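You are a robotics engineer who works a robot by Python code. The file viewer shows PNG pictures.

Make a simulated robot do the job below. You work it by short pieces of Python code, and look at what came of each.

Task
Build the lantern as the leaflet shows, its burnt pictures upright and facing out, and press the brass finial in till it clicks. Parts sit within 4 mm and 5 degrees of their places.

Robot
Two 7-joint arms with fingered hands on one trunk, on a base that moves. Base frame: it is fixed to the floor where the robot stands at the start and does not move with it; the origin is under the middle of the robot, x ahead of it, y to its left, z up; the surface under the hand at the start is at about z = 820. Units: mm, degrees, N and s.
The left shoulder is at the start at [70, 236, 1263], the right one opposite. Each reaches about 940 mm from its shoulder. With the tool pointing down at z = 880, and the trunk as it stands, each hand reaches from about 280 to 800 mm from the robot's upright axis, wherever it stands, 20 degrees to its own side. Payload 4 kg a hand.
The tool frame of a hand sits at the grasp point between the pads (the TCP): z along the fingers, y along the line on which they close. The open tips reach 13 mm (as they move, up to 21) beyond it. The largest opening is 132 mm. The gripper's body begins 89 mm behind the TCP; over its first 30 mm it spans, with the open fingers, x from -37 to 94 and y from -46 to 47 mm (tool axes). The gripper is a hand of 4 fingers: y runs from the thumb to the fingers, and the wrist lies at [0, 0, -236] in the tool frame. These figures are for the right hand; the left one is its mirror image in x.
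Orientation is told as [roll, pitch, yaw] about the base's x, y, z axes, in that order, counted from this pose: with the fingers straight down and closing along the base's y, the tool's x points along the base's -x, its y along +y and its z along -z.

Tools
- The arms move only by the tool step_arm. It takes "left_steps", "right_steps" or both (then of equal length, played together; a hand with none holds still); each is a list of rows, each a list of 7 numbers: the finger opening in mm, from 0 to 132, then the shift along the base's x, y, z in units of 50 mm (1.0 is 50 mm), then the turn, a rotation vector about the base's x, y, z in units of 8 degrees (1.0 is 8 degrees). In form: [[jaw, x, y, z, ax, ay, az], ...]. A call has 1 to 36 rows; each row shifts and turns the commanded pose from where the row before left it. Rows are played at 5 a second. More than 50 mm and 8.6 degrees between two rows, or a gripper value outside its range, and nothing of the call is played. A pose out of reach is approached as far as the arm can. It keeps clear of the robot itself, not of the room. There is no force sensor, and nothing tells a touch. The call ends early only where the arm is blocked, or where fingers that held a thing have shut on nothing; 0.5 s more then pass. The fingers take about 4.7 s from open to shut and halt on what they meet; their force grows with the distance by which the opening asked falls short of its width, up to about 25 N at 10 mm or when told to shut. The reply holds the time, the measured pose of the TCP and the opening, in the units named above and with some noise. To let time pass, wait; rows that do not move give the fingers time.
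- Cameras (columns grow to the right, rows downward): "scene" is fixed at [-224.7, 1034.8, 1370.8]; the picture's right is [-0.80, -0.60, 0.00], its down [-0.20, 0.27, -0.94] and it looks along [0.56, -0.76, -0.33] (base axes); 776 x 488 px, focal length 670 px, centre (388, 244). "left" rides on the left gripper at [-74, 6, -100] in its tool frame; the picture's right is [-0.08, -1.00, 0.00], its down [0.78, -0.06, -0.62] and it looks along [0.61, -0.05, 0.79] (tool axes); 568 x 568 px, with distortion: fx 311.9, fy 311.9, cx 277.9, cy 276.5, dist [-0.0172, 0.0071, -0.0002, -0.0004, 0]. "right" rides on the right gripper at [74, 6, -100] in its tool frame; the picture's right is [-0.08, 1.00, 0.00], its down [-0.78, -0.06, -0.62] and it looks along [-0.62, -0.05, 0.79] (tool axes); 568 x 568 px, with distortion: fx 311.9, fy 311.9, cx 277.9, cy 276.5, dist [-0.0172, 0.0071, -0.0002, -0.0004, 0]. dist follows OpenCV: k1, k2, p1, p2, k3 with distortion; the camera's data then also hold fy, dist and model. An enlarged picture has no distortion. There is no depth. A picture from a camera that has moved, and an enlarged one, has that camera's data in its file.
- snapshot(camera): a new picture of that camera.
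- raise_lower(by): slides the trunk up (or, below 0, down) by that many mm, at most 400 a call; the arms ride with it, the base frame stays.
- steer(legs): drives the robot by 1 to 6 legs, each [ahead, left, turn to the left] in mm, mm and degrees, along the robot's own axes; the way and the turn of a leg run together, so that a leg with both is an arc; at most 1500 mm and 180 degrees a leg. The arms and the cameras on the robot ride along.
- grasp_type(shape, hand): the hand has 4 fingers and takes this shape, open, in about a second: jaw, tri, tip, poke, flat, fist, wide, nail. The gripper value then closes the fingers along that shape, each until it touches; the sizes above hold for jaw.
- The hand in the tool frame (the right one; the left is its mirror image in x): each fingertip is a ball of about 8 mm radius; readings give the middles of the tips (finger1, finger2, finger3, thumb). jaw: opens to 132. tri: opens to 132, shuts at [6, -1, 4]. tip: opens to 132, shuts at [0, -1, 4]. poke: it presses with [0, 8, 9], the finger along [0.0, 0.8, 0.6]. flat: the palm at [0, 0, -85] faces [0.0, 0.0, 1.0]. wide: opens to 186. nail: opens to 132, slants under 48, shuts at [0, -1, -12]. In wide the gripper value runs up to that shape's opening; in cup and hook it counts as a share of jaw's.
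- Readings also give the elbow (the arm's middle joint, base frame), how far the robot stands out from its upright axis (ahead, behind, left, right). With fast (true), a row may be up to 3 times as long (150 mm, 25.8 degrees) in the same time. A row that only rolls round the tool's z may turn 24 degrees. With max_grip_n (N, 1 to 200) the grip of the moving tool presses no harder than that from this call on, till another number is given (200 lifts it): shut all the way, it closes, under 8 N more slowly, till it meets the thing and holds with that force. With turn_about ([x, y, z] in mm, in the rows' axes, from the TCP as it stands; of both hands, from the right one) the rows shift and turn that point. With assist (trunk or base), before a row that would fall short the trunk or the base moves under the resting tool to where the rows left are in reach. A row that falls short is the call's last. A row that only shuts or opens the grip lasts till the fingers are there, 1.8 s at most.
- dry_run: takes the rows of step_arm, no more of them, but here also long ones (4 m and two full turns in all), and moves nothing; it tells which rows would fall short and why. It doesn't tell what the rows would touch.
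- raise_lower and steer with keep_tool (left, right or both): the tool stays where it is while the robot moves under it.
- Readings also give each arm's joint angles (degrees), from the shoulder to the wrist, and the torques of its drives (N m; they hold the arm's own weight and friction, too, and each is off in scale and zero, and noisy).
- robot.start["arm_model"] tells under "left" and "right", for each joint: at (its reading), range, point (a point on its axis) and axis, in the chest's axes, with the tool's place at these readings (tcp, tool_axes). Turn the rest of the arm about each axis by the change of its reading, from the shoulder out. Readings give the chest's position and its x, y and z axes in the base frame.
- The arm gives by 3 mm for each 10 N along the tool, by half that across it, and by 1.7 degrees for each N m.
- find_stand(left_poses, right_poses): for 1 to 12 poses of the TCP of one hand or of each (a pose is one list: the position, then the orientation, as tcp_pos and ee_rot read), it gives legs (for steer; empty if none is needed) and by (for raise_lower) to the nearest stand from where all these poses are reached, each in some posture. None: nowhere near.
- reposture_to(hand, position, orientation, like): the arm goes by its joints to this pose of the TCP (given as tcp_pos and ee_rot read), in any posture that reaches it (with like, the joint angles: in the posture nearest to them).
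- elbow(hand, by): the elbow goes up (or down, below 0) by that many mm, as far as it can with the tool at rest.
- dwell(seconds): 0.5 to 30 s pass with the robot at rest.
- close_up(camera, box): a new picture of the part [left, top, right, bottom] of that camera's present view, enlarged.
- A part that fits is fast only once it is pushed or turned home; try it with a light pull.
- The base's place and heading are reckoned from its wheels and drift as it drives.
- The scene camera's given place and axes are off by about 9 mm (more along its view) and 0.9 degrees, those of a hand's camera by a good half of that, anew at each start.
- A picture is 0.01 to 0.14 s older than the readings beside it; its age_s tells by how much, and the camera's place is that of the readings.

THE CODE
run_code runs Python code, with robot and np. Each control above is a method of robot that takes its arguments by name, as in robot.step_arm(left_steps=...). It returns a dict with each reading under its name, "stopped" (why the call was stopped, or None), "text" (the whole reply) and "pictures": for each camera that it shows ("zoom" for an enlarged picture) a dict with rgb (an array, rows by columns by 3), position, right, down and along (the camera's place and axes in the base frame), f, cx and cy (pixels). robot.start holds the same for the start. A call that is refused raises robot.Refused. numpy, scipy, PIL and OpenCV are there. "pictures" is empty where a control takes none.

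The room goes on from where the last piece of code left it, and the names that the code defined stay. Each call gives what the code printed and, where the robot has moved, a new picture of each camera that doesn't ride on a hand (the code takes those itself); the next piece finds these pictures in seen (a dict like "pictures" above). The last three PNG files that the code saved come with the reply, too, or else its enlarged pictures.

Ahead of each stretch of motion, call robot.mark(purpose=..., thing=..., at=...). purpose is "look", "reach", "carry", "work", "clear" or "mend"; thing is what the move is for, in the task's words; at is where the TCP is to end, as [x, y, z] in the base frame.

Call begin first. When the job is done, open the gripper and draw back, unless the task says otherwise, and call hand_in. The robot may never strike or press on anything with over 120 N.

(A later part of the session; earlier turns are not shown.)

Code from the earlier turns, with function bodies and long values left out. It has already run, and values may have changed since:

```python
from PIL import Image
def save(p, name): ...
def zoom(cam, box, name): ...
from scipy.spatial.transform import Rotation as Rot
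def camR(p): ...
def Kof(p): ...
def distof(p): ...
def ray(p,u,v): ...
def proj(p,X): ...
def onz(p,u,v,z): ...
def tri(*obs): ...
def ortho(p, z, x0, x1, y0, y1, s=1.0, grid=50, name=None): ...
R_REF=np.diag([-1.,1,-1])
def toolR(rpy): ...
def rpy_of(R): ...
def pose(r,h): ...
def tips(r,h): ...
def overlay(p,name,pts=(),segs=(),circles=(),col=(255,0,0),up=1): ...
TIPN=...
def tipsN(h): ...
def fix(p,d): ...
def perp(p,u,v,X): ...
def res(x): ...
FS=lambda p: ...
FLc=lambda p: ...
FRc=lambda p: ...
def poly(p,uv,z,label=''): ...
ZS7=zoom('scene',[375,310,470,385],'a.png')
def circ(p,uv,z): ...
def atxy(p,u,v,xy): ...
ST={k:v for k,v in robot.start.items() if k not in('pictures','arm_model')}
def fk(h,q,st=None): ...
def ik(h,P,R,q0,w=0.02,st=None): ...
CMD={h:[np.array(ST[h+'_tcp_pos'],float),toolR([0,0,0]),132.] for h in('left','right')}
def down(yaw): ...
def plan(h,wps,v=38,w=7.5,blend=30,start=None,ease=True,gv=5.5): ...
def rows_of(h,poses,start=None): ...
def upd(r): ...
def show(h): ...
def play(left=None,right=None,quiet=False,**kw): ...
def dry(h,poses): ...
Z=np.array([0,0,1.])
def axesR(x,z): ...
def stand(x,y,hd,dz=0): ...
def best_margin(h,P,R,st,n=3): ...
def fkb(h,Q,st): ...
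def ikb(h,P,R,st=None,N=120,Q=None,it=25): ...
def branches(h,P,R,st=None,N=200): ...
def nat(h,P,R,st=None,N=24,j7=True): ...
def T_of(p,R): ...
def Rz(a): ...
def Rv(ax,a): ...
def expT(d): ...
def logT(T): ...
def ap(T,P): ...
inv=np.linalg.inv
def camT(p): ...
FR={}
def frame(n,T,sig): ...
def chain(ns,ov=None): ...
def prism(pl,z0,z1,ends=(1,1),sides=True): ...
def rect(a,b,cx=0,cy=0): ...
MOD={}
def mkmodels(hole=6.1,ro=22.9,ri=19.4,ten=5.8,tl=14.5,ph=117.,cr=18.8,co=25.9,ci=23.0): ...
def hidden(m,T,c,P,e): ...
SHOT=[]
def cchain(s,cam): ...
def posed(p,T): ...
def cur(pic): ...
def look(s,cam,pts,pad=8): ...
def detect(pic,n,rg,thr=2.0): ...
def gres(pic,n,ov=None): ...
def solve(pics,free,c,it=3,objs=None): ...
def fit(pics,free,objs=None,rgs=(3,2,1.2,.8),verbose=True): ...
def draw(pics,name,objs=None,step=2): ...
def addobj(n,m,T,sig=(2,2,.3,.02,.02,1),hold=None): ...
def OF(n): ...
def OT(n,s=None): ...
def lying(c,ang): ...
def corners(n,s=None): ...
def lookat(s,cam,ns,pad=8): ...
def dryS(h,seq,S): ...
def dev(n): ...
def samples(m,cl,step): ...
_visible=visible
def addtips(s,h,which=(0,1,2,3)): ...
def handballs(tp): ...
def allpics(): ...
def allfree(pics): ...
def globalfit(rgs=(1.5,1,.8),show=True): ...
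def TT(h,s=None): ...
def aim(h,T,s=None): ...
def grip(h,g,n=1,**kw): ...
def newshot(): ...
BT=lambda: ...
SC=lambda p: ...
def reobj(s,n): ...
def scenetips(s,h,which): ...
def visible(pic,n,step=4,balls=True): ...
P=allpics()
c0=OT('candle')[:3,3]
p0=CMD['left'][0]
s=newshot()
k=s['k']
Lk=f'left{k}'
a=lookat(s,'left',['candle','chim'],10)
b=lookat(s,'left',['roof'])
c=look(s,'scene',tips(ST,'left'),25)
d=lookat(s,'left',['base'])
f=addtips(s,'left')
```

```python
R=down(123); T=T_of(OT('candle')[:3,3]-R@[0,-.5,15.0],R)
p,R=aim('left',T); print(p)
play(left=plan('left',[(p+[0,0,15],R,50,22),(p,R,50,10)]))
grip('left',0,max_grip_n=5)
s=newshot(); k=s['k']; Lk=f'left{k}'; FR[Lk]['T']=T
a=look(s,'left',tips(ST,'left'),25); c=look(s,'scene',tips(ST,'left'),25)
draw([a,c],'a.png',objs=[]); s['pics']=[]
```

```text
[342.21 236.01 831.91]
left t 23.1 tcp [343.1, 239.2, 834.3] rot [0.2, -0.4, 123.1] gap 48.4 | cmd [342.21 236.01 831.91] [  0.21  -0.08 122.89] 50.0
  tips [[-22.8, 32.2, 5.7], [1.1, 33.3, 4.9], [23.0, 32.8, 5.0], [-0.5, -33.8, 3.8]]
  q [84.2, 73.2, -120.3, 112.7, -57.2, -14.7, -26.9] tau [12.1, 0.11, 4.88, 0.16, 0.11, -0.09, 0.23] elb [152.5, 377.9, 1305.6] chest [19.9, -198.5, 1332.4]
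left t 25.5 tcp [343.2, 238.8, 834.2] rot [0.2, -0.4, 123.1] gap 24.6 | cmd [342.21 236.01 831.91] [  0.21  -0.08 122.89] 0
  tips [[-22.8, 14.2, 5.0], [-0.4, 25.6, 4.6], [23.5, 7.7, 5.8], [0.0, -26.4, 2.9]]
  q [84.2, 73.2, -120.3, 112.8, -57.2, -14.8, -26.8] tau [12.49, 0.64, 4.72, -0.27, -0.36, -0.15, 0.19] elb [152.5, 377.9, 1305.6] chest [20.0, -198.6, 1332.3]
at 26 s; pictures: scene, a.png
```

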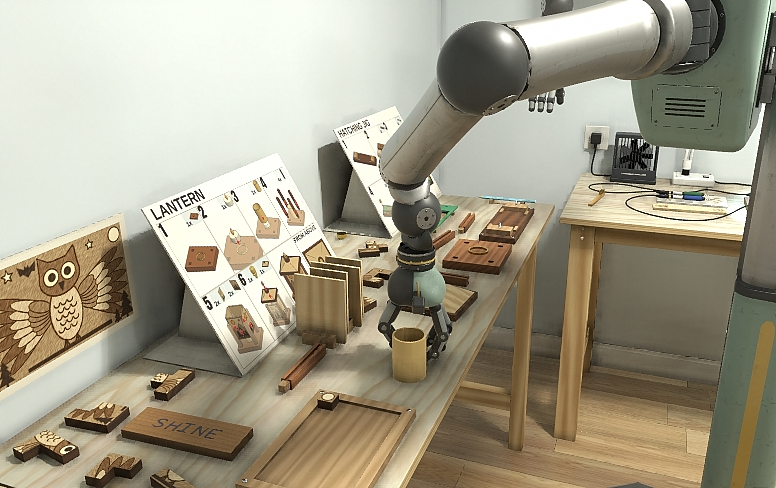

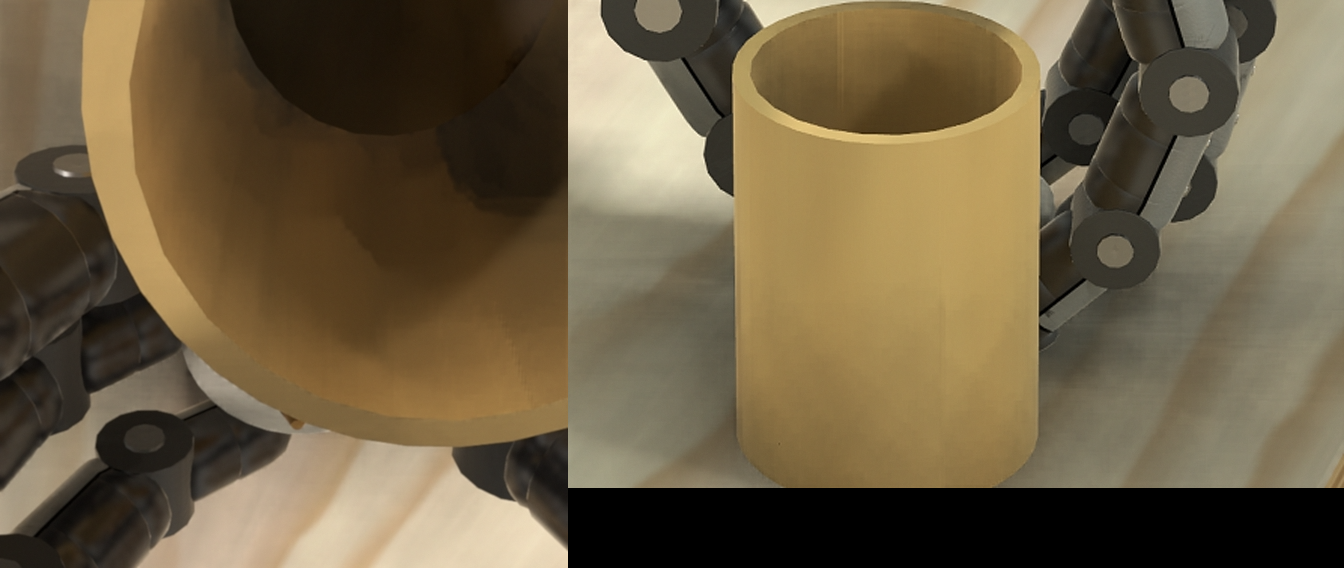

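```python
G=T_of([-1,-.5,14.5],R_REF)
addobj('candle','candle',G,(2,2,2,3,3,.1),'left')
Tt=T_of(ap(BT(),[0,0,12]),Rz(118))@inv(G)
robot.mark(purpose='carry',thing='candle',at=[float(a) for a in Tt[:3,3]-[0,0,10]])
p0=CMD['left'][0]
play(left=plan('left',[(p0+[0,0,15],None,None,8),(p0+[15,-35,60],None,None,18)]))
tp=np.array(ST['left_fingertips'])
if tp[1,1]-tp[3,1]>48:
    pt=Tt[:3,3]-[1,1,2.5]
    play(left=plan('left',[(p0+[45,-130,85],None,None,30),(pt+[0,0,45],Tt[:3,:3],None,30),(pt,None,None,16)]))
s=newshot(); k=s['k']; Lk=f'left{k}'
a=lookat(s,'left',['candle'],15); b=lookat(s,'left',['base']); c=lookat(s,'scene',['base','candle'],5); d=lookat(s,'scene',['candle'],15)
draw([a,b],'a.png'); draw([d],'b.png')
```

```text
left t 27.2 tcp [360.1, 202.5, 895.7] rot [0.1, -0.4, 123.1] gap 24.1 | cmd [357.21 201.01 891.91] [  0.21  -0.08 122.89] 0.0
  tips [[-22.8, 14.2, 5.0], [-0.4, 25.6, 4.6], [23.5, 7.7, 5.8], [0.0, -26.4, 2.9]]
  q [89.9, 71.7, -115.0, 120.1, -68.3, -12.4, -16.5] tau [13.8, -0.72, 5.34, -0.51, -0.2, -0.06, 0.19] elb [164.4, 377.4, 1321.2] chest [20.1, -198.8, 1332.3]
left t 32.4 tcp [489.4, -210.7, 867.1] rot [-0.2, -0.1, 118.2] gap 24.6 | cmd [ 489.8  -213.46  863.79] [  0.   0. 118.] 0.0
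  tips [[-23.0, 12.3, 6.2], [-0.4, 25.6, 4.6], [23.5, 7.7, 5.8], [0.0, -26.4, 2.9]]
  q [85.7, -2.0, -113.2, 81.8, -66.5, -1.4, 16.9] tau [22.81, -0.66, 6.15, -1.58, -0.19, -0.07, 0.16] elb [408.3, 36.7, 1295.1] chest [21.1, -200.0, 1334.5]
at 32 s; pictures: scene, a.png, b.png
```

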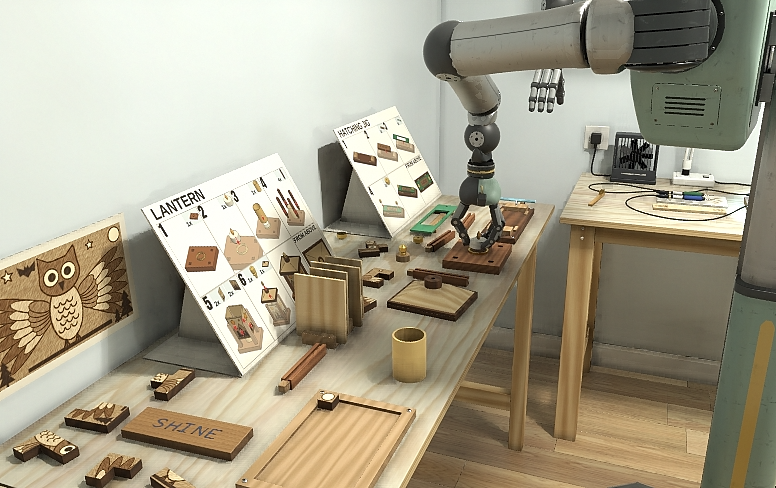

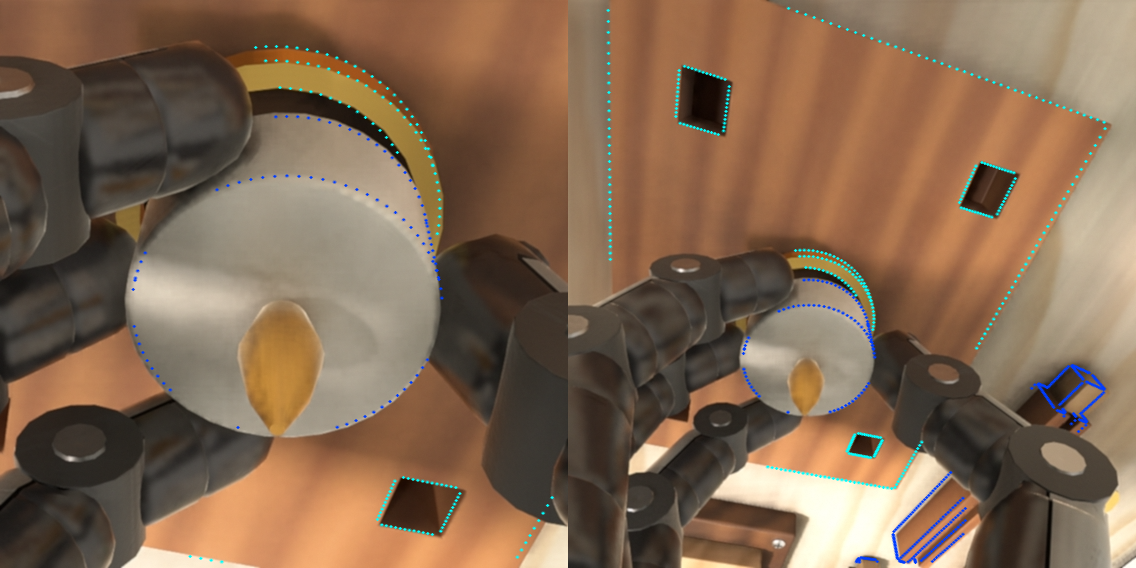

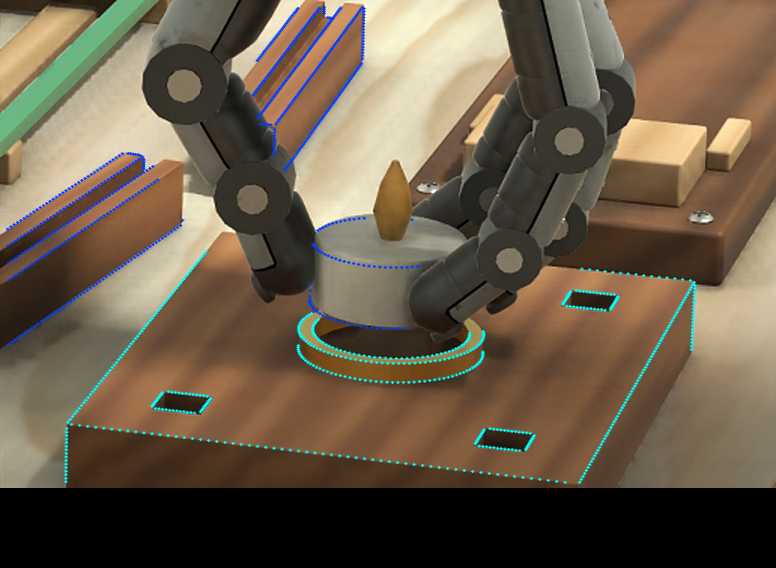

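```python
def rel(n,s=None,ref='base'):
    T=inv(OT(ref,s))@OT(n,s); return T
def measure(pics,h,n,free_base=False,rgs=(2.5,1.5,1,.7),extra=()):
    s=SHOT[-1]; hk=f"{h}{s['k']}"; pics=[p for p in pics if p]
    fit([p for p in pics if p['cam']==h],[hk],objs=['base',*extra],rgs=rgs,verbose=False)
    fit(pics,[OF(n)],objs=[n],rgs=rgs,verbose=False)
    fit(pics,[hk,OF(n)]+([OF('base')] if free_base else []),objs=['base',n,*extra],rgs=rgs[-2:])
    print('tool dev',dev(hk),'grip',logT(inv(FR[OF(n)]['T0'])@FR[OF(n)]['T'])); print('rel',logT(rel(n)))
measure([a,b,c,d],'left','candle')
draw([a,d],'a.png')
```

```text
left 7 {'base': (66, 0.06), 'candle': (49, 0.13)}
  left 7 {'base': (185, 0.1), 'candle': (49, 0.19)}
  scene 7 {'base': (296, 0.11), 'candle': (39, 0.16)}
  scene 7 {'base': (283, 0.12), 'candle': (38, 0.11)}
tool dev [-0.16  0.51  0.36 -0.19  0.2   0.08] grip [ 0.93  0.17  1.45 -0.88  0.68 -0.  ]
rel [  0.63   1.24  13.62  -1.46  -0.19 100.95]
at 32 s; pictures: a.png
```

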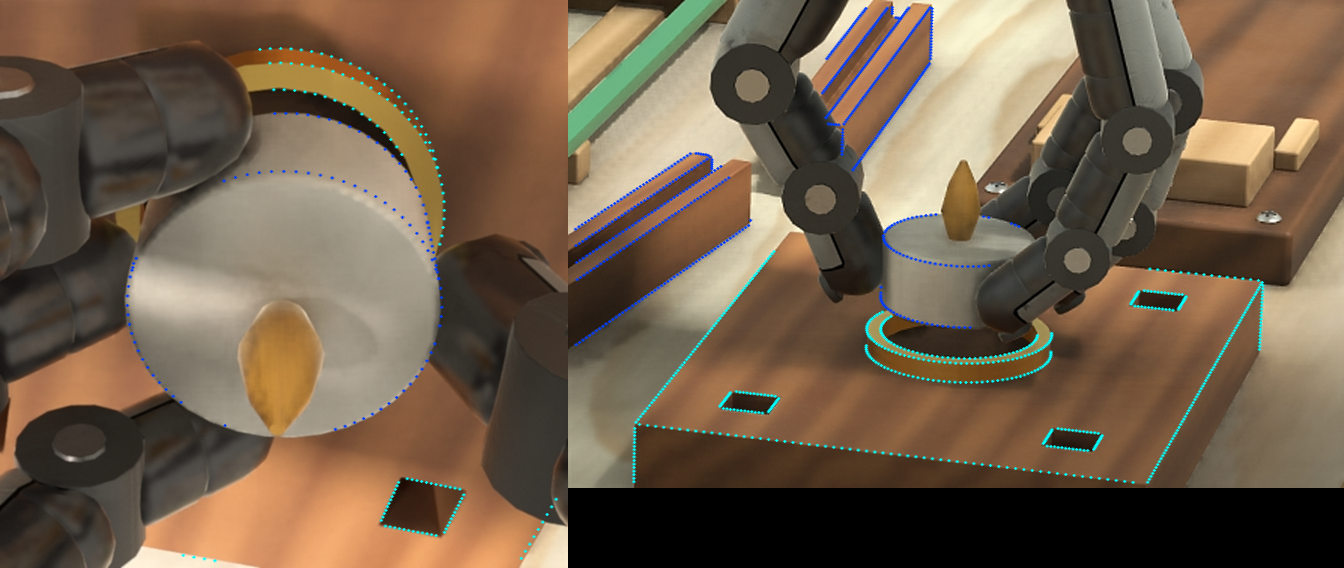

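```python
def upright(T):
    z=T[:3,2]; ax=np.cross(z,Z); return Rot.from_rotvec(ax/max(np.linalg.norm(ax),1e-9)*np.arccos(np.clip(z[2],-1,1))).as_matrix()@T[:3,:3]
def tool_for(n,Trel,ref='base'): return OT(ref)@Trel@inv(FR[OF(n)]['T'])
def shot_pred(hs):
    s0=SHOT[-1]; s=newshot()
    for h in hs:
        E=TT(h,s0); c=s0['cmd'][h]; FR[f"{h}{s['k']}"]['T']=T_of(E[:3,3]+CMD[h][0]-c[0],CMD[h][1]@c[1].T@E[:3,:3])
    return s
Ru=upright(rel('candle'))
p,R=aim('left',tool_for('candle',T_of([0,0,6.5],Ru)))
play(left=plan('left',[(p,R,None,4)]))
s=shot_pred(['left'])
a=lookat(s,'left',['candle'],15); b=lookat(s,'left',['base']); d=lookat(s,'scene',['candle'],15)
measure([a,b,d],'left','candle'); draw([a,d],'a.png')
```

```text
left t 33.1 tcp [490.0, -213.1, 859.2] rot [0.9, -0.9, 118.1] gap 24.6 | cmd [ 489.84 -214.92  856.64] [  0.94  -0.88 117.99] 0.0
  tips [[-23.0, 12.3, 6.2], [-0.4, 25.6, 4.6], [23.5, 7.7, 5.8], [0.0, -26.4, 2.9]]
  q [84.8, -3.1, -113.6, 79.2, -66.6, 0.0, 15.5] tau [23.16, -0.85, 6.05, -1.32, -0.2, -0.14, 0.17] elb [407.7, 27.5, 1290.0] chest [21.3, -200.3, 1334.5]
  left 8 {'base': (64, 0.05), 'candle': (49, 0.13)}
  left 8 {'base': (185, 0.12), 'candle': (49, 0.19)}
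  scene 8 {'base': (259, 0.08), 'candle': (38, 0.14)}
tool dev [-0.62 -0.72  0.72 -0.11  0.3  -0.04] grip [ 1.07  0.19  1.49 -1.03 -0.12  0.  ]
rel [ -0.22  -0.29   7.21   0.76  -0.45 100.85]
at 33 s; pictures: scene, a.png
```

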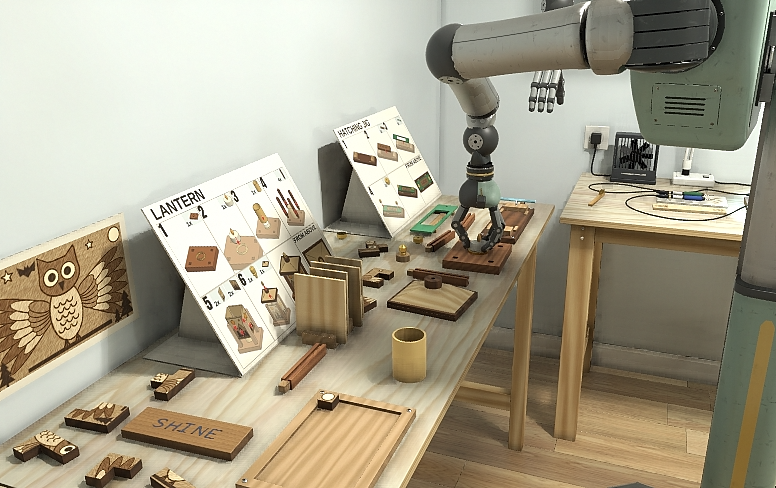

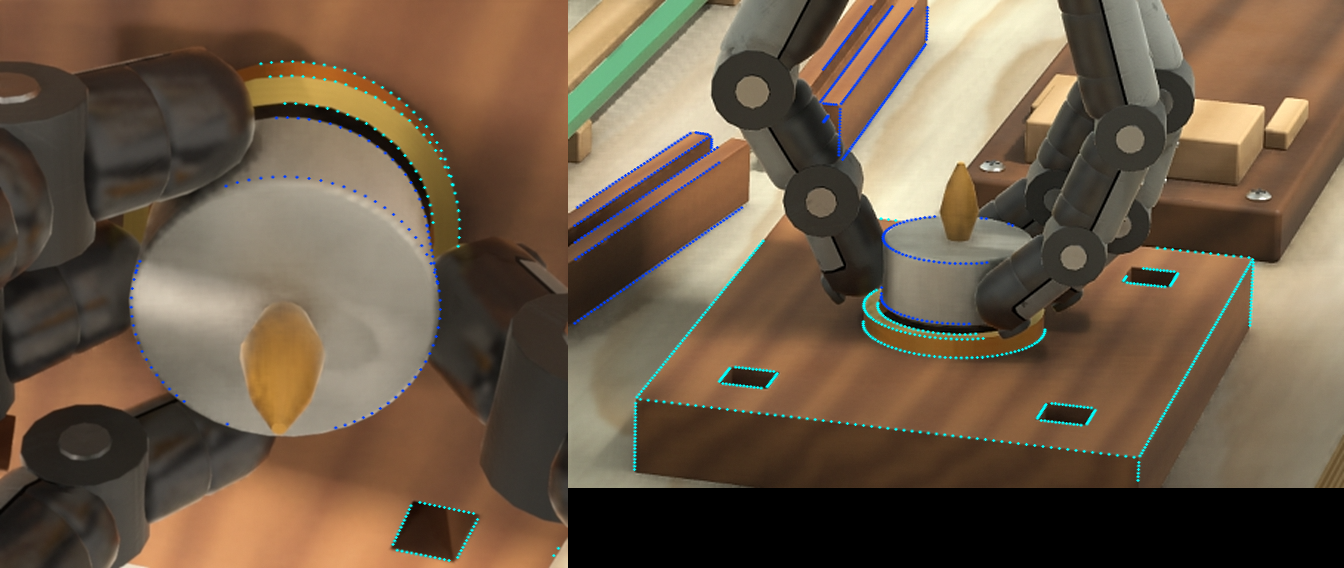

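```python
p,R=aim('left',tool_for('candle',T_of([0,0,3.0],rel('candle')[:3,:3])))
play(left=plan('left',[(p,R,None,2.2)]))
s=shot_pred(['left'])
a=lookat(s,'left',['candle'],15); b=lookat(s,'left',['base']); d=lookat(s,'scene',['candle'],15)
measure([a,b,d],'left','candle'); draw([a,d],'a.png')
if np.hypot(*rel('candle')[:2,3])<0.7:
    robot.mark(purpose='clear',thing='candle',at=[float(x) for x in CMD['left'][0]+[0,0,70]])
    grip('left',50)
    addobj('candle','candle',BT()@T_of([0,0,0.3],np.eye(3)),(1,1,2,3,3,.1))
    s=shot_pred(['left'])
    a=lookat(s,'left',['candle'],15); b=lookat(s,'left',['base']); d=lookat(s,'scene',['candle'],15)
    measure([a,b,d],'left','candle'); draw([a,d],'b.png')
```

```text
left t 33.8 tcp [489.6, -213.0, 857.7] rot [0.9, -0.7, 118.0] gap 24.6 | cmd [ 489.96 -214.58  852.43] [  0.94  -0.88 117.99] 0.0
  tips [[-23.0, 12.3, 6.2], [-0.4, 25.6, 4.6], [23.1, 6.9, 4.8], [0.7, -26.0, 4.0]]
  q [84.6, -3.0, -113.7, 79.1, -66.3, -0.1, 15.3] tau [20.41, -0.34, 4.4, -2.28, -0.17, -0.32, 0.15] elb [407.4, 31.8, 1288.4] chest [19.1, -200.7, 1334.5]
  left 9 {'base': (59, 0.05), 'candle': (48, 0.08)}
  left 9 {'base': (185, 0.12), 'candle': (48, 0.14)}
  scene 9 {'base': (251, 0.12), 'candle': (37, 0.24)}
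tool dev [-0.26  0.49  0.73 -0.13  0.2   0.03] grip [ 1.28  0.01  1.89 -1.08 -0.15  0.  ]
rel [ -0.73  -0.03   6.16   0.59  -0.39 100.84]
at 34 s; pictures: scene, a.png
```

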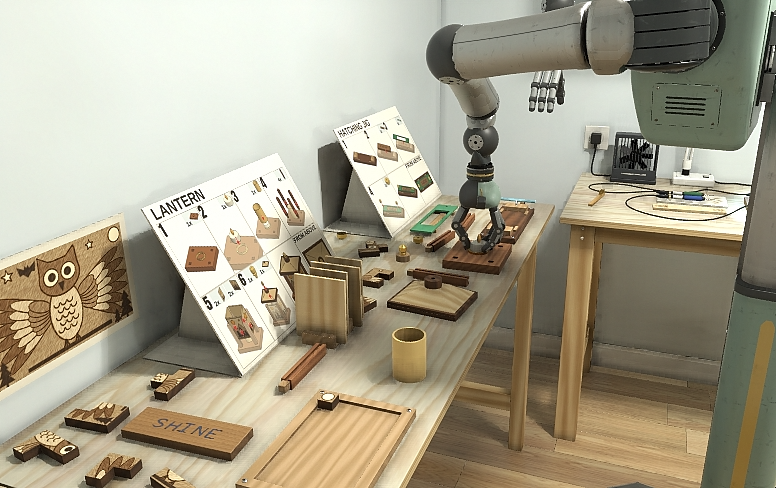

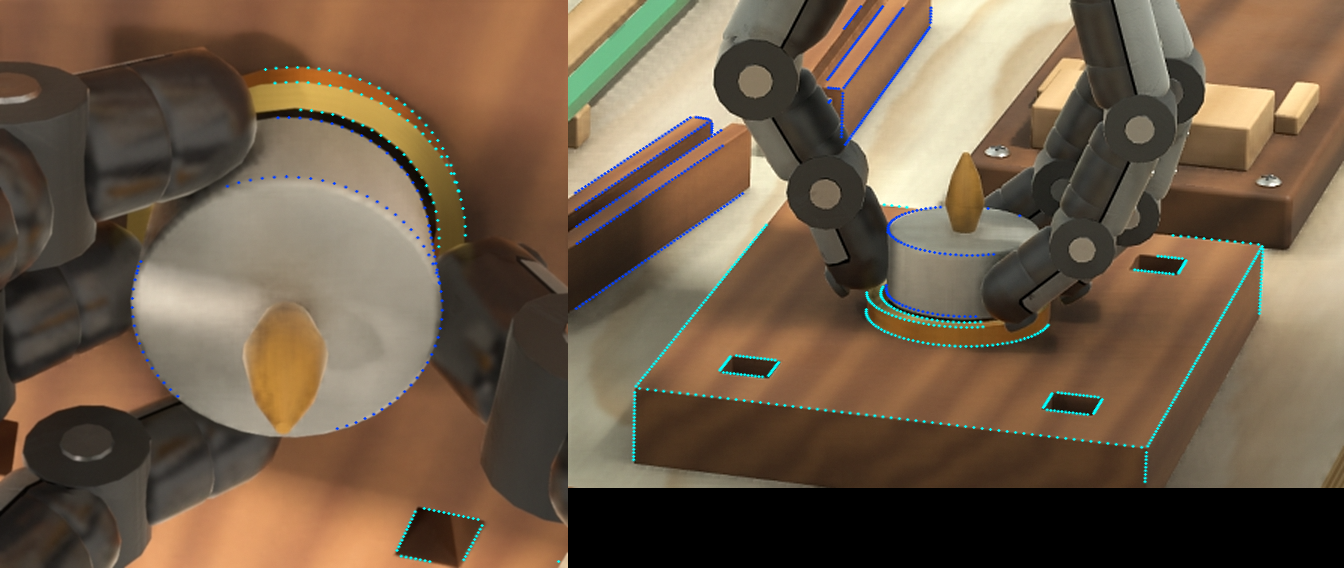

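```python
U=BT()[:3,0]; V=BT()[:3,1]
play(left=[(CMD['left'][0]+0.45*U+[0,0,2.7],CMD['left'][1],0)])
s=shot_pred([])
a=lookat(s,'left',['candle'],15); b=lookat(s,'left',['base']); d=lookat(s,'scene',['candle'],15)
measure([a,b,d],'left','candle')
if np.hypot(*rel('candle')[:2,3])<0.5:
    robot.mark(purpose='clear',thing='candle',at=[float(x) for x in CMD['left'][0]+[0,0,70]])
    grip('left',50)
    addobj('candle','candle',BT()@T_of([0,0,0.3],np.eye(3)),(1,1,2,3,3,.1))
    s=shot_pred(['left'])
    a=lookat(s,'left',['candle'],15); b=lookat(s,'left',['base']); d=lookat(s,'scene',['candle'],15)
    measure([a,b,d],'left','candle')
draw([a,d],'b.png')
```

```text
left t 34.4 tcp [490.6, -213.1, 858.6] rot [1.0, -0.7, 118.0] gap 24.3 | cmd [ 490.39 -214.45  855.13] [  0.94  -0.88 117.99] 0
  tips [[-23.0, 12.3, 6.2], [-0.4, 25.6, 4.6], [22.8, 7.2, 5.1], [0.7, -26.0, 4.0]]
  q [84.7, -2.9, -113.6, 79.3, -66.3, 0.0, 15.4] tau [22.07, -0.79, 5.26, -1.8, -0.52, -0.3, 0.19] elb [407.0, 31.6, 1290.9] chest [20.6, -199.9, 1333.5]
  left 10 {'base': (61, 0.06), 'candle': (48, 0.12)}
  left 10 {'base': (183, 0.1), 'candle': (48, 0.17)}
  scene 10 {'base': (250, 0.13), 'candle': (37, 0.24)}
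tool dev [ 0.5  -1.4   1.85 -0.14  0.25  0.07] grip [ 1.21  0.    1.66 -1.1  -0.62  0.  ]
rel [ -0.1    0.04   6.38   1.01  -0.73 100.84]
left t 36.1 tcp [489.9, -211.9, 857.5] rot [1.0, -0.8, 118.2] gap 52.1 | cmd [ 490.39 -214.45  855.13] [  0.94  -0.88 117.99] 50
  tips [[-23.1, 32.7, 5.5], [-0.1, 33.5, 4.9], [22.2, 34.5, 5.2], [-0.5, -36.2, 3.8]]
  q [84.6, -3.0, -113.7, 79.2, -66.4, -0.1, 15.4] tau [23.11, -1.39, 6.04, -1.84, -0.14, -0.11, 0.18] elb [407.2, 31.6, 1288.7] chest [20.9, -199.8, 1333.6]
  left 11 {'base': (59, 0.1), 'candle': (47, 0.1)}
  left 11 {'base': (208, 0.09), 'candle': (47, 0.12)}
  scene 11 {'base': (262, 0.14), 'candle': (48, 0.1)}
tool dev [-0.05 -0.82 -0.09 -0.16  0.23  0.05] grip [ 0.1   0.23  1.37 -0.79  0.49  0.  ]
rel [ 0.1   0.23  1.67 -0.79  0.49  0.  ]
at 36 s; pictures: scene, b.png
```

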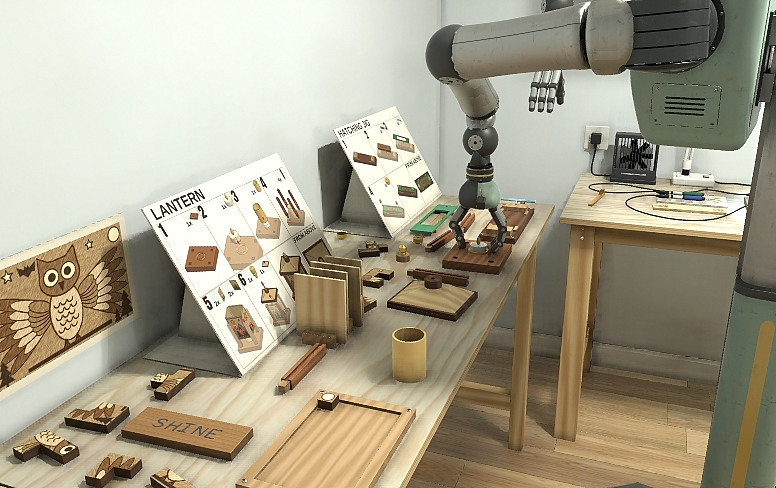

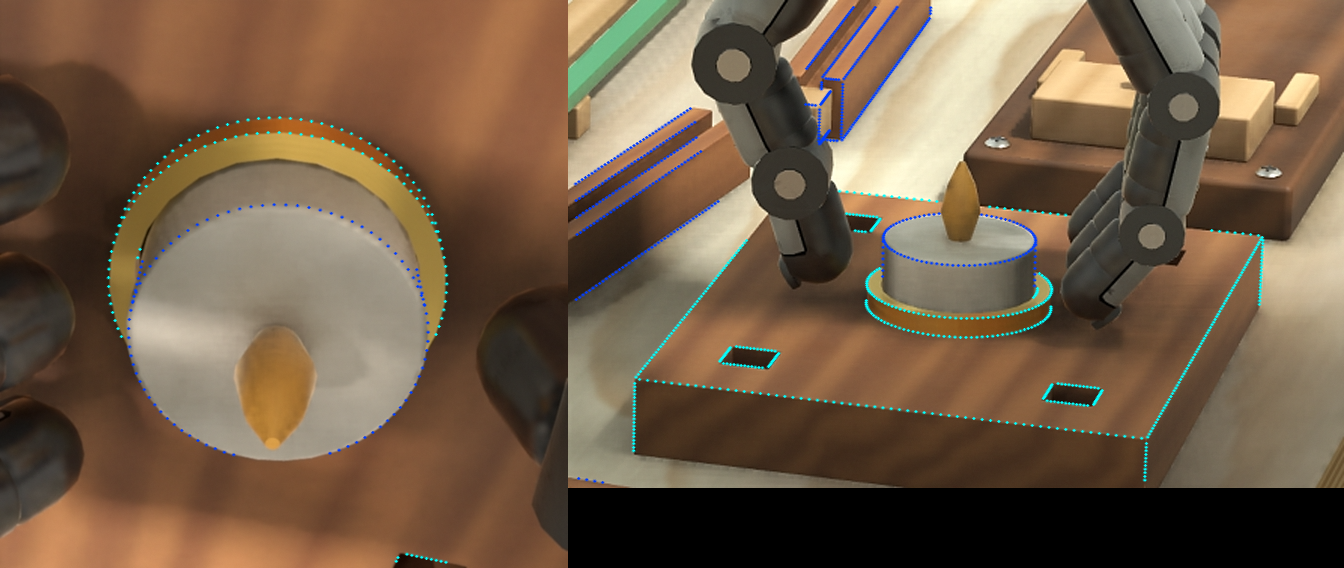

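```python
X,e_=tri((cur(a),272,443),(cur(d),394,162)); print(ap(inv(BT()),X),e_)
s2=SHOT[2]; pa=s2['pics'][0]; pe=[p for p in s2['pics'] if p['cam']=='scene'][-1]
Image.fromarray(np.hstack([pe['p']['rgb'],d['p']['rgb']]).astype(np.uint8)).save('a.png')
X,e_=tri((cur(pa),279,408),(SC(ZS7),466,40)); print(X,e_, OT('candle',s2)[:3,3], OT('roof')[:3,3], BT()[:3,3])
```

```text
[ 0.06  0.27 37.77] [0.11588912687829392, 0.11588912687826708]
[366.08 153.2  856.9 ] [0.0831616476974821, 0.08316164769742881] [365.84 153.13 820.3 ] [443.94  41.43 819.64] [ 490.76 -211.35  839.79]
at 36 s; pictures: a.png
```

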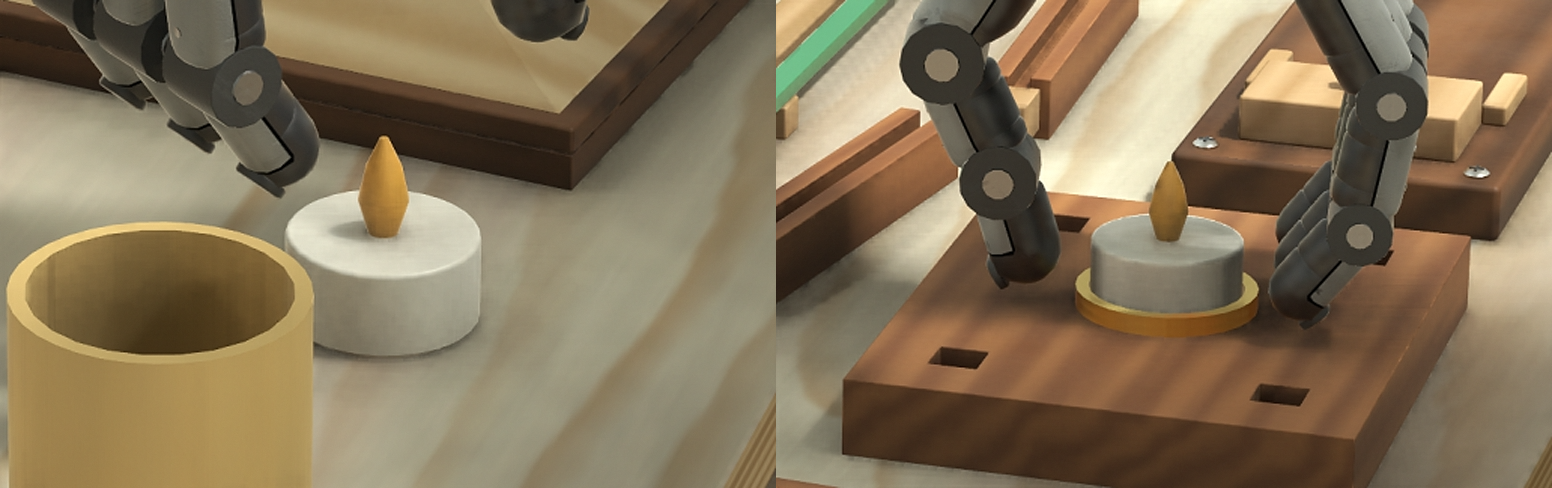

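```python
s['pics']=[]
a=lookat(s,'left',['candle'],5); b=lookat(s,'left',['base']); d=lookat(s,'scene',['candle'],5); c=lookat(s,'scene',['base'])
fit([c,d],[OF('base')],objs=['base'],rgs=(1,.7)); print(dev(OF('base')))
measure([a,b,c,d],'left','candle'); draw([a,d],'a.png')
```

```text
scene 11 {'base': (268, 0.1)}
  scene 11 {'base': (263, 0.1)}
[ 0.25  0.41 -0.21 -0.01  0.01  0.02]
  left 11 {'base': (56, 0.13), 'candle': (48, 0.08)}
  left 11 {'base': (209, 0.09), 'candle': (48, 0.11)}
  scene 11 {'base': (268, 0.1), 'candle': (48, 0.08)}
  scene 11 {'base': (262, 0.1), 'candle': (48, 0.09)}
tool dev [-0.23 -0.76 -0.09 -0.19  0.25  0.02] grip [ 0.06  0.46  1.43 -0.95  0.32  0.  ]
rel [ 0.17  0.28  1.74 -0.96  0.35 -0.03]
at 36 s; pictures: a.png
```

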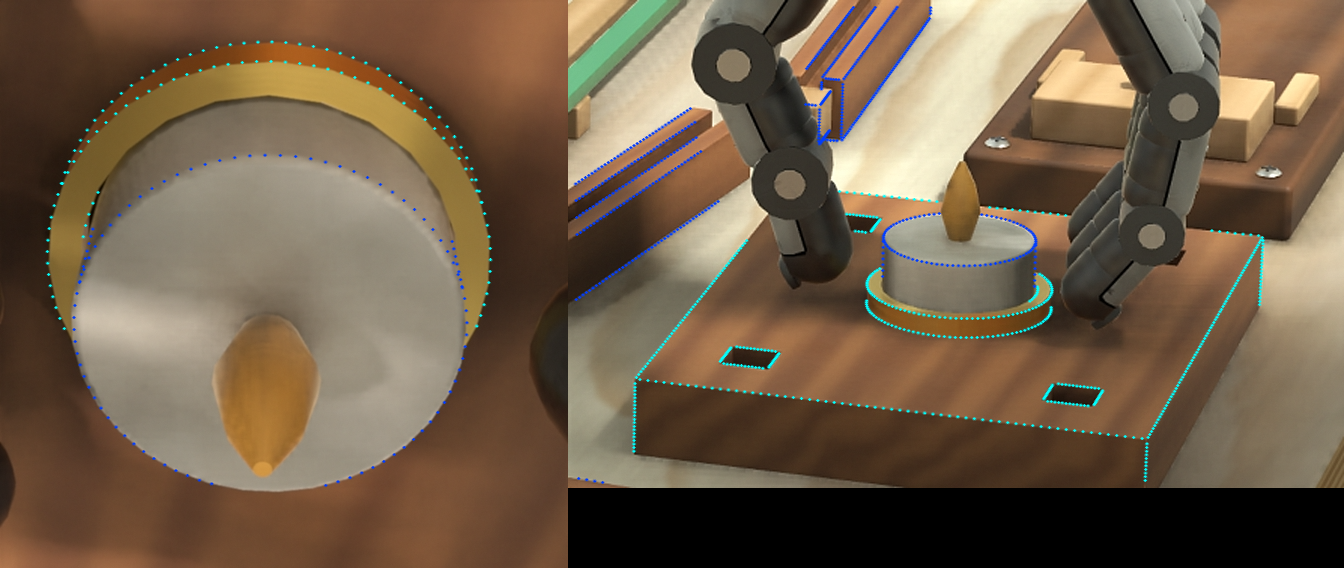

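```python
R=down(118); c0=OT('candle')[:3,3].copy(); c0[2]=BT()[2,3]
p,R=aim('left',T_of(c0-R@[0,-.5,0]+[0,0,36],R))
robot.mark(purpose='work',thing='candle',at=[float(x) for x in c0+[0,0,27]])
play(left=plan('left',[(p,R,40,7)]),max_grip_n=200)
grip('left',16)
play(left=plan('left',[(p-[0,0,11],R,None,3)]))
s=shot_pred([])
addobj('candle','candle',BT()@T_of([0,0,0.5],np.eye(3)),(1,1,2,3,3,.1)); reobj(s,'candle')
a=lookat(s,'left',['candle'],10); b=lookat(s,'left',['base']); d=lookat(s,'scene',['candle'],15)
measure([a,b,d],'left','candle'); draw([a,d],'a.png'); print(ap(inv(BT()),TT('left')[:3,3]))
```

```text
left t 37.7 tcp [490.5, -211.0, 874.5] rot [-0.3, -0.4, 118.2] gap 39.7 | cmd [ 489.54 -213.05  872.84] [ -0.24  -0.25 117.87] 40.0
  tips [[-23.1, 27.8, 4.9], [0.4, 28.3, 5.1], [23.0, 28.1, 5.4], [-0.1, -29.0, 2.8]]
  q [86.4, -2.0, -112.5, 82.4, -67.7, -1.0, 17.3] tau [22.86, -1.03, 6.35, -1.71, -0.25, -0.1, 0.13] elb [408.0, 34.4, 1298.8] chest [20.8, -199.6, 1333.6]
left t 39.0 tcp [490.5, -211.3, 874.4] rot [-0.3, -0.4, 118.2] gap 17.7 | cmd [ 489.54 -213.05  872.84] [ -0.24  -0.25 117.87] 16
  tips [[-23.5, 14.2, 3.9], [0.2, 16.4, 4.7], [23.5, 14.8, 4.2], [-0.2, -14.5, 1.5]]
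  q [86.4, -2.0, -112.5, 82.3, -67.7, -1.0, 17.2] tau [22.67, -0.64, 5.9, -1.87, -0.17, -0.15, 0.16] elb [408.0, 34.4, 1298.8] chest [20.9, -199.8, 1333.6]
left t 40.7 tcp [488.4, -212.5, 871.0] rot [-0.1, -0.3, 118.1] gap 16.1 | cmd [ 489.54 -213.05  861.84] [ -0.24  -0.25 117.87] 16.0
  tips [[-22.6, 16.2, 4.2], [-0.6, 14.3, 3.7], [22.6, 15.9, 6.7], [-0.6, -19.2, 4.5]]
  q [85.7, -2.1, -112.7, 81.7, -67.3, -1.1, 16.7] tau [17.93, 0.06, 2.66, -2.78, 0.32, -0.8, 0.15] elb [410.2, 34.5, 1297.9] chest [17.9, -200.3, 1333.5]
  left 12 {'base': (39, 0.11), 'candle': (18, 0.11)}
  left 12 {'base': (185, 0.09), 'candle': (18, 0.34)}
  scene 12 {'base': (301, 0.11), 'candle': (18, 0.14)}
tool dev [ 0.26  0.83  0.27 -0.12  0.24  0.01] grip [ 0.98 -0.23  0.74  0.22 -2.87 -0.  ]
rel [ 0.98 -0.23  1.24  0.22 -2.87 -0.  ]
[-1.67 -0.48 31.35]
at 41 s; pictures: scene, a.png
```

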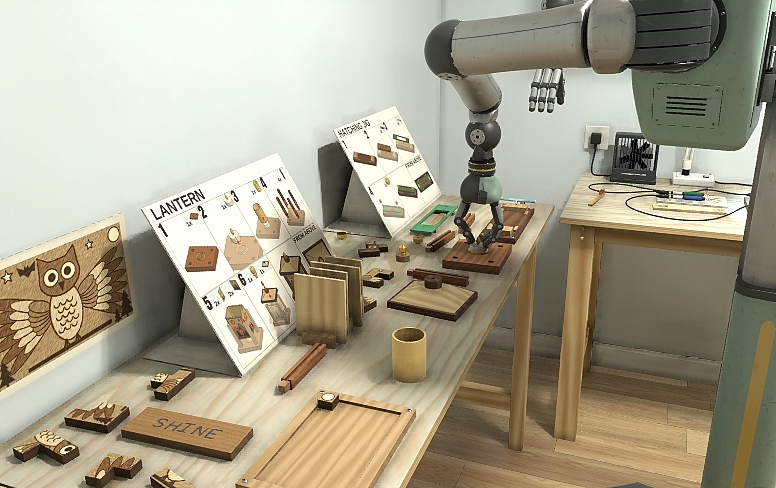

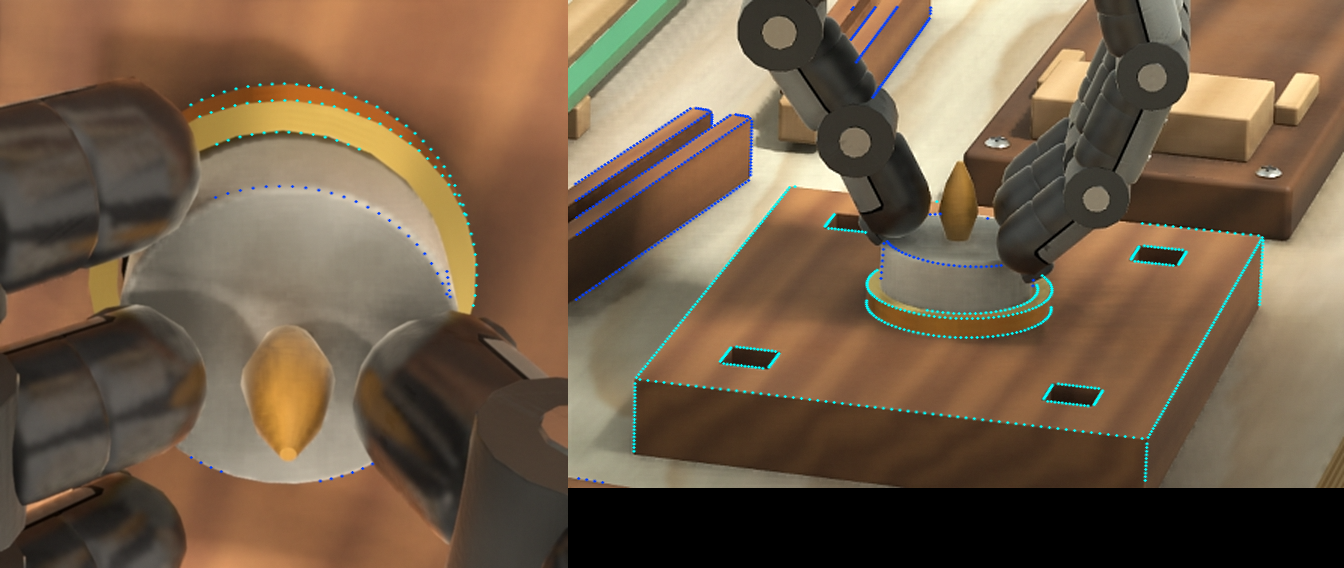

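```python
s['pics']=[]
addobj('candle','candle',BT()@T_of([0.1,0.2,1.6],np.eye(3)),(.5,.5,.5,1,1,.1))
c0=OT('chim')[:3,3]
robot.mark(purpose='reach',thing='chimney',at=[float(c0[0]),float(c0[1]),876.])
p0=CMD['left'][0]
play(left=plan('left',[(p0+[0,0,14],None,16,10),(p0+[0,0,60],None,24,25),((c0[0]-1,c0[1]-3,920),down(118),70)]))
s=newshot(); k=s['k']; Lk=f'left{k}'
addobj('chim','chim',OT('chim'),(3,3,.1,.02,.02,1)); reobj(s,'chim')
a=lookat(s,'left',['chim'],10); b=lookat(s,'left',['roof']); c=lookat(s,'scene',['chim'],25); e=lookat(s,'left',['P1'])
fit([c],[OF('chim')],objs=['chim']); fit([a,b],[Lk],objs=['chim','roof'],rgs=(4,3,2,1)); fit([a,b,c],[Lk,OF('chim')],objs=['chim','roof'],rgs=(1.5,1))
print(dev(Lk),(inv(TT('left'))@OT('chim'))[:3,3],OT('chim')[:3,3]); draw([a,c],'a.png')
```

```text
left t 45.6 tcp [322.1, 286.0, 924.1] rot [-0.2, -0.1, 118.1] gap 69.3 | cmd [322.48 284.25 920.  ] [  0.   0. 118.] 70.0
  tips [[-22.6, 42.5, 5.0], [0.6, 43.2, 5.2], [23.3, 41.8, 5.3], [0.3, -43.5, 3.9]]
  q [102.8, 87.0, -122.4, 119.1, -72.3, -9.2, -37.1] tau [9.9, -4.18, 5.98, -0.46, -0.22, -0.09, 0.23] elb [72.0, 391.8, 1328.5] chest [19.7, -198.2, 1333.4]
  scene 13 {'chim': (196, 0.14)}
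  left 13 {'chim': (184, 0.1)}
  left 13 {'roof': (199, 0.34)}
  left 13 {'chim': (185, 0.1)}
  left 13 {'roof': (197, 0.23)}
  scene 13 {'chim': (196, 0.17), 'roof': (42, 0.05)}
[ 1.09 -0.99  1.28 -0.43  0.24 -0.01] [ -2.22  -0.61 102.11] [323.94 286.61 819.83]
at 46 s; pictures: scene, a.png
```

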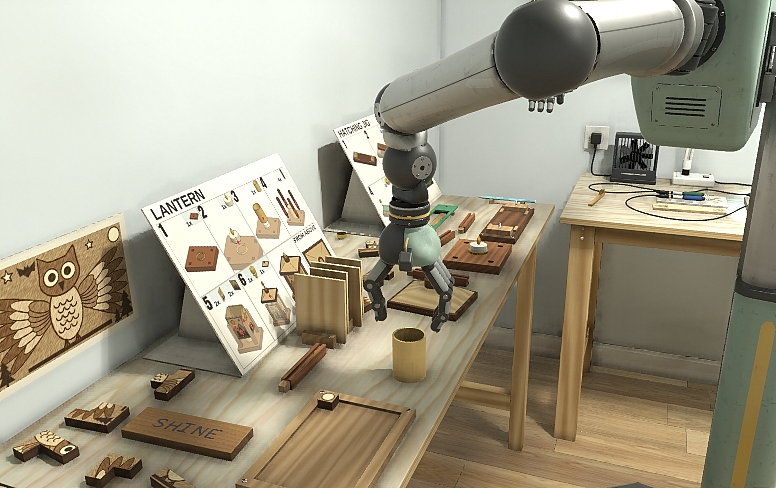

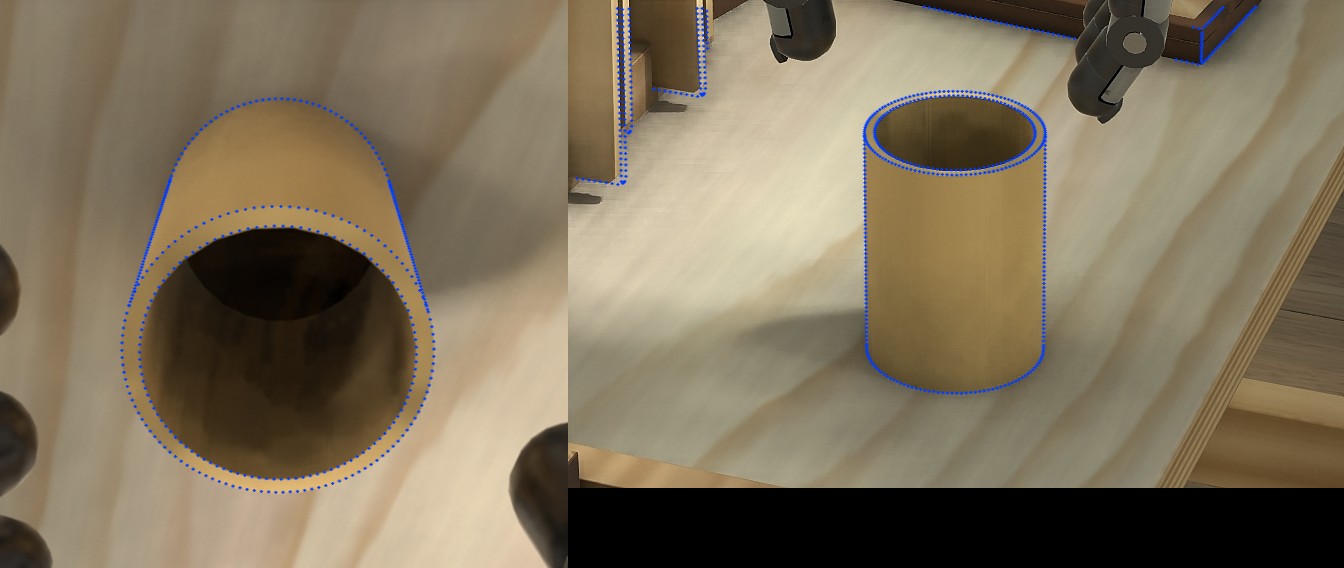

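```python
R=down(118); T=T_of(OT('chim')[:3,3]-R@[0,-.5,56.0],R)
p,R=aim('left',T)
play(left=plan('left',[(p,R,63,16)]),quiet=True)
grip('left',0,max_grip_n=8)
G=T_of([0,-.5,56],R_REF); addobj('chim','chim',G,(3,3,2,3,3,.1),'left')
Tt=T_of(ap(BT(),[0,0,24]),Rz(118))@inv(G)
robot.mark(purpose='carry',thing='chimney',at=[float(a) for a in Tt[:3,3]-[0,0,24]])
p0=CMD['left'][0]; pt=Tt[:3,3]-[1,2.5,3]
tp=np.array(ST['left_fingertips'])
assert tp[1,1]-tp[3,1]>62
play(left=plan('left',[(p0+[0,0,18],None,None,10),(p0+[35,-110,78],None,None,30),(pt+[0,0,38],Tt[:3,:3],None,34),(pt,None,None,14)],blend=18))
s=newshot(); k=s['k']; Lk=f'left{k}'
a=lookat(s,'left',['chim','candle'],8); b=lookat(s,'left',['base']); d=lookat(s,'scene',['chim','candle'],8)
measure([a,b,d],'left','chim',rgs=(4,3,2,1,.7)); draw([a,d],'a.png')
```

```text
left t 49.4 tcp [320.3, 288.5, 876.4] rot [-0.2, -0.1, 118.1] gap 41.6 | cmd [321.04 285.98 873.88] [ -0.32  -0.01 117.97] 0
  tips [[-22.8, 20.6, 4.9], [0.1, 30.9, 5.0], [22.6, 22.7, 5.3], [0.6, -33.2, 2.5]]
  q [96.1, 84.0, -125.3, 115.0, -62.8, -11.6, -39.7] tau [11.3, -1.97, 5.84, -0.46, -0.16, -0.09, 0.18] elb [90.1, 390.9, 1320.6] chest [19.7, -198.2, 1333.4]
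left t 55.1 tcp [489.9, -212.5, 920.0] rot [-0.2, 0.0, 118.1] gap 41.2 | cmd [ 489.17 -213.94  916.78] [  0.   0. 118.] 0.0
  tips [[-22.8, 20.6, 4.9], [0.1, 29.9, 4.8], [22.3, 22.3, 6.0], [0.6, -33.2, 2.5]]
  q [93.8, -1.6, -113.2, 87.6, -66.8, 4.4, 21.7] tau [23.12, 0.63, 6.3, -2.25, -0.02, -0.18, 0.12] elb [410.6, 41.9, 1342.3] chest [20.9, -201.1, 1332.0]
  left 14 {'base': (43, 0.09), 'chim': (167, 0.11)}
  left 14 {'base': (147, 0.09), 'chim': (120, 0.14)}
  scene 14 {'base': (194, 0.08), 'chim': (170, 0.13)}
tool dev [-0.13  0.68  2.08 -0.34 -0.03 -0.12] grip [ 0.82 -1.92  0.36 -0.93 -0.67 -0.  ]
rel [  2.27  -0.77  23.06   0.07  -1.25 100.81]
at 55 s; pictures: scene, a.png
```

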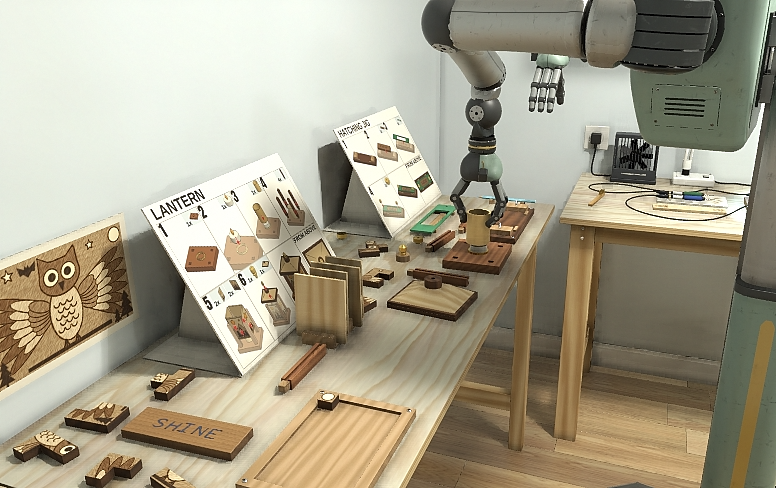

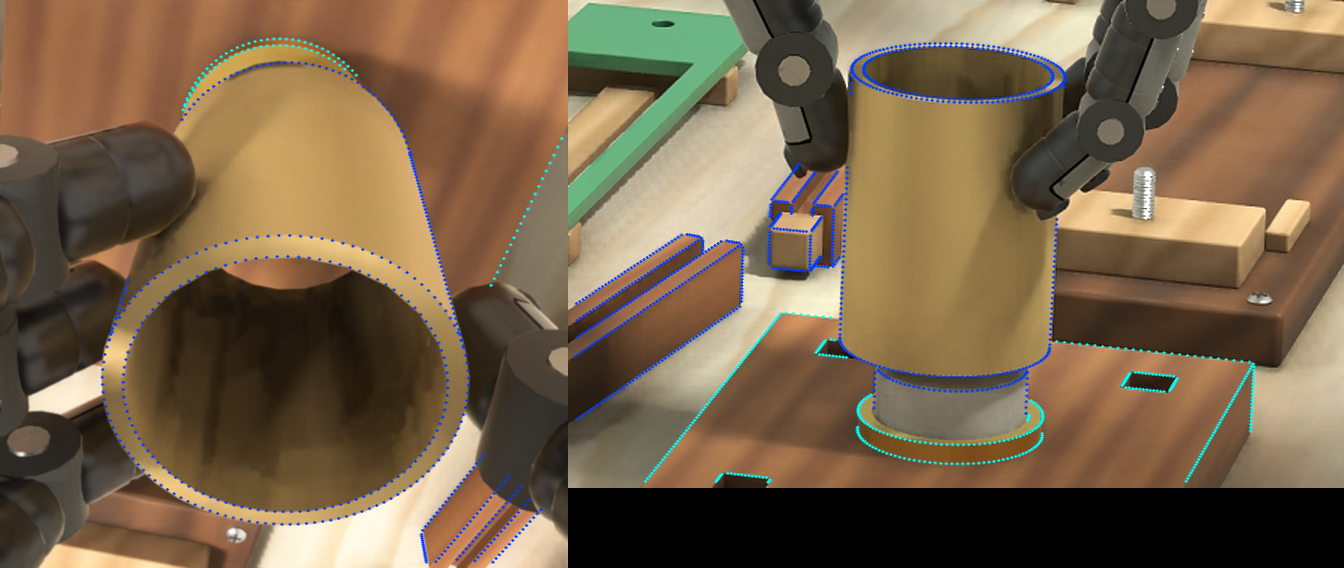

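```python
Ru=upright(rel('chim'))
p,R=aim('left',tool_for('chim',T_of([0,0,7.0],Ru)))
play(left=plan('left',[(p+[0,0,9],R,None,5),(p,R,None,4)],blend=2))
s=shot_pred(['left'])
a=lookat(s,'left',['chim'],8); b=lookat(s,'left',['base']); d=lookat(s,'scene',['chim','candle'],8)
measure([a,b,d],'left','chim'); draw([a,d],'a.png')
```

```text
left t 56.6 tcp [487.6, -210.9, 902.0] rot [0.6, 0.4, 118.1] gap 40.6 | cmd [ 487.13 -212.88  900.76] [  0.8    0.74 118.01] 0.0
  tips [[-23.6, 21.9, 6.1], [0.1, 29.9, 4.8], [22.4, 22.8, 6.3], [0.6, -33.2, 2.5]]
  q [91.9, -0.9, -114.1, 87.2, -65.2, 3.3, 20.7] tau [23.11, -0.24, 6.16, -2.04, -0.03, -0.21, 0.19] elb [410.2, 45.4, 1330.9] chest [21.0, -201.0, 1332.0]
  left 15 {'base': (6, 0.08), 'chim': (169, 0.11)}
  left 15 {'base': (114, 0.09), 'chim': (148, 0.12)}
  scene 15 {'base': (199, 0.09), 'chim': (170, 0.11)}
tool dev [ 0.24 -0.77  1.48 -0.42  0.06 -0.07] grip [ 0.06 -2.14  0.32 -1.24  0.14 -0.  ]
rel [  0.37   1.18   6.48  -0.58   0.24 100.82]
at 57 s; pictures: scene, a.png
```

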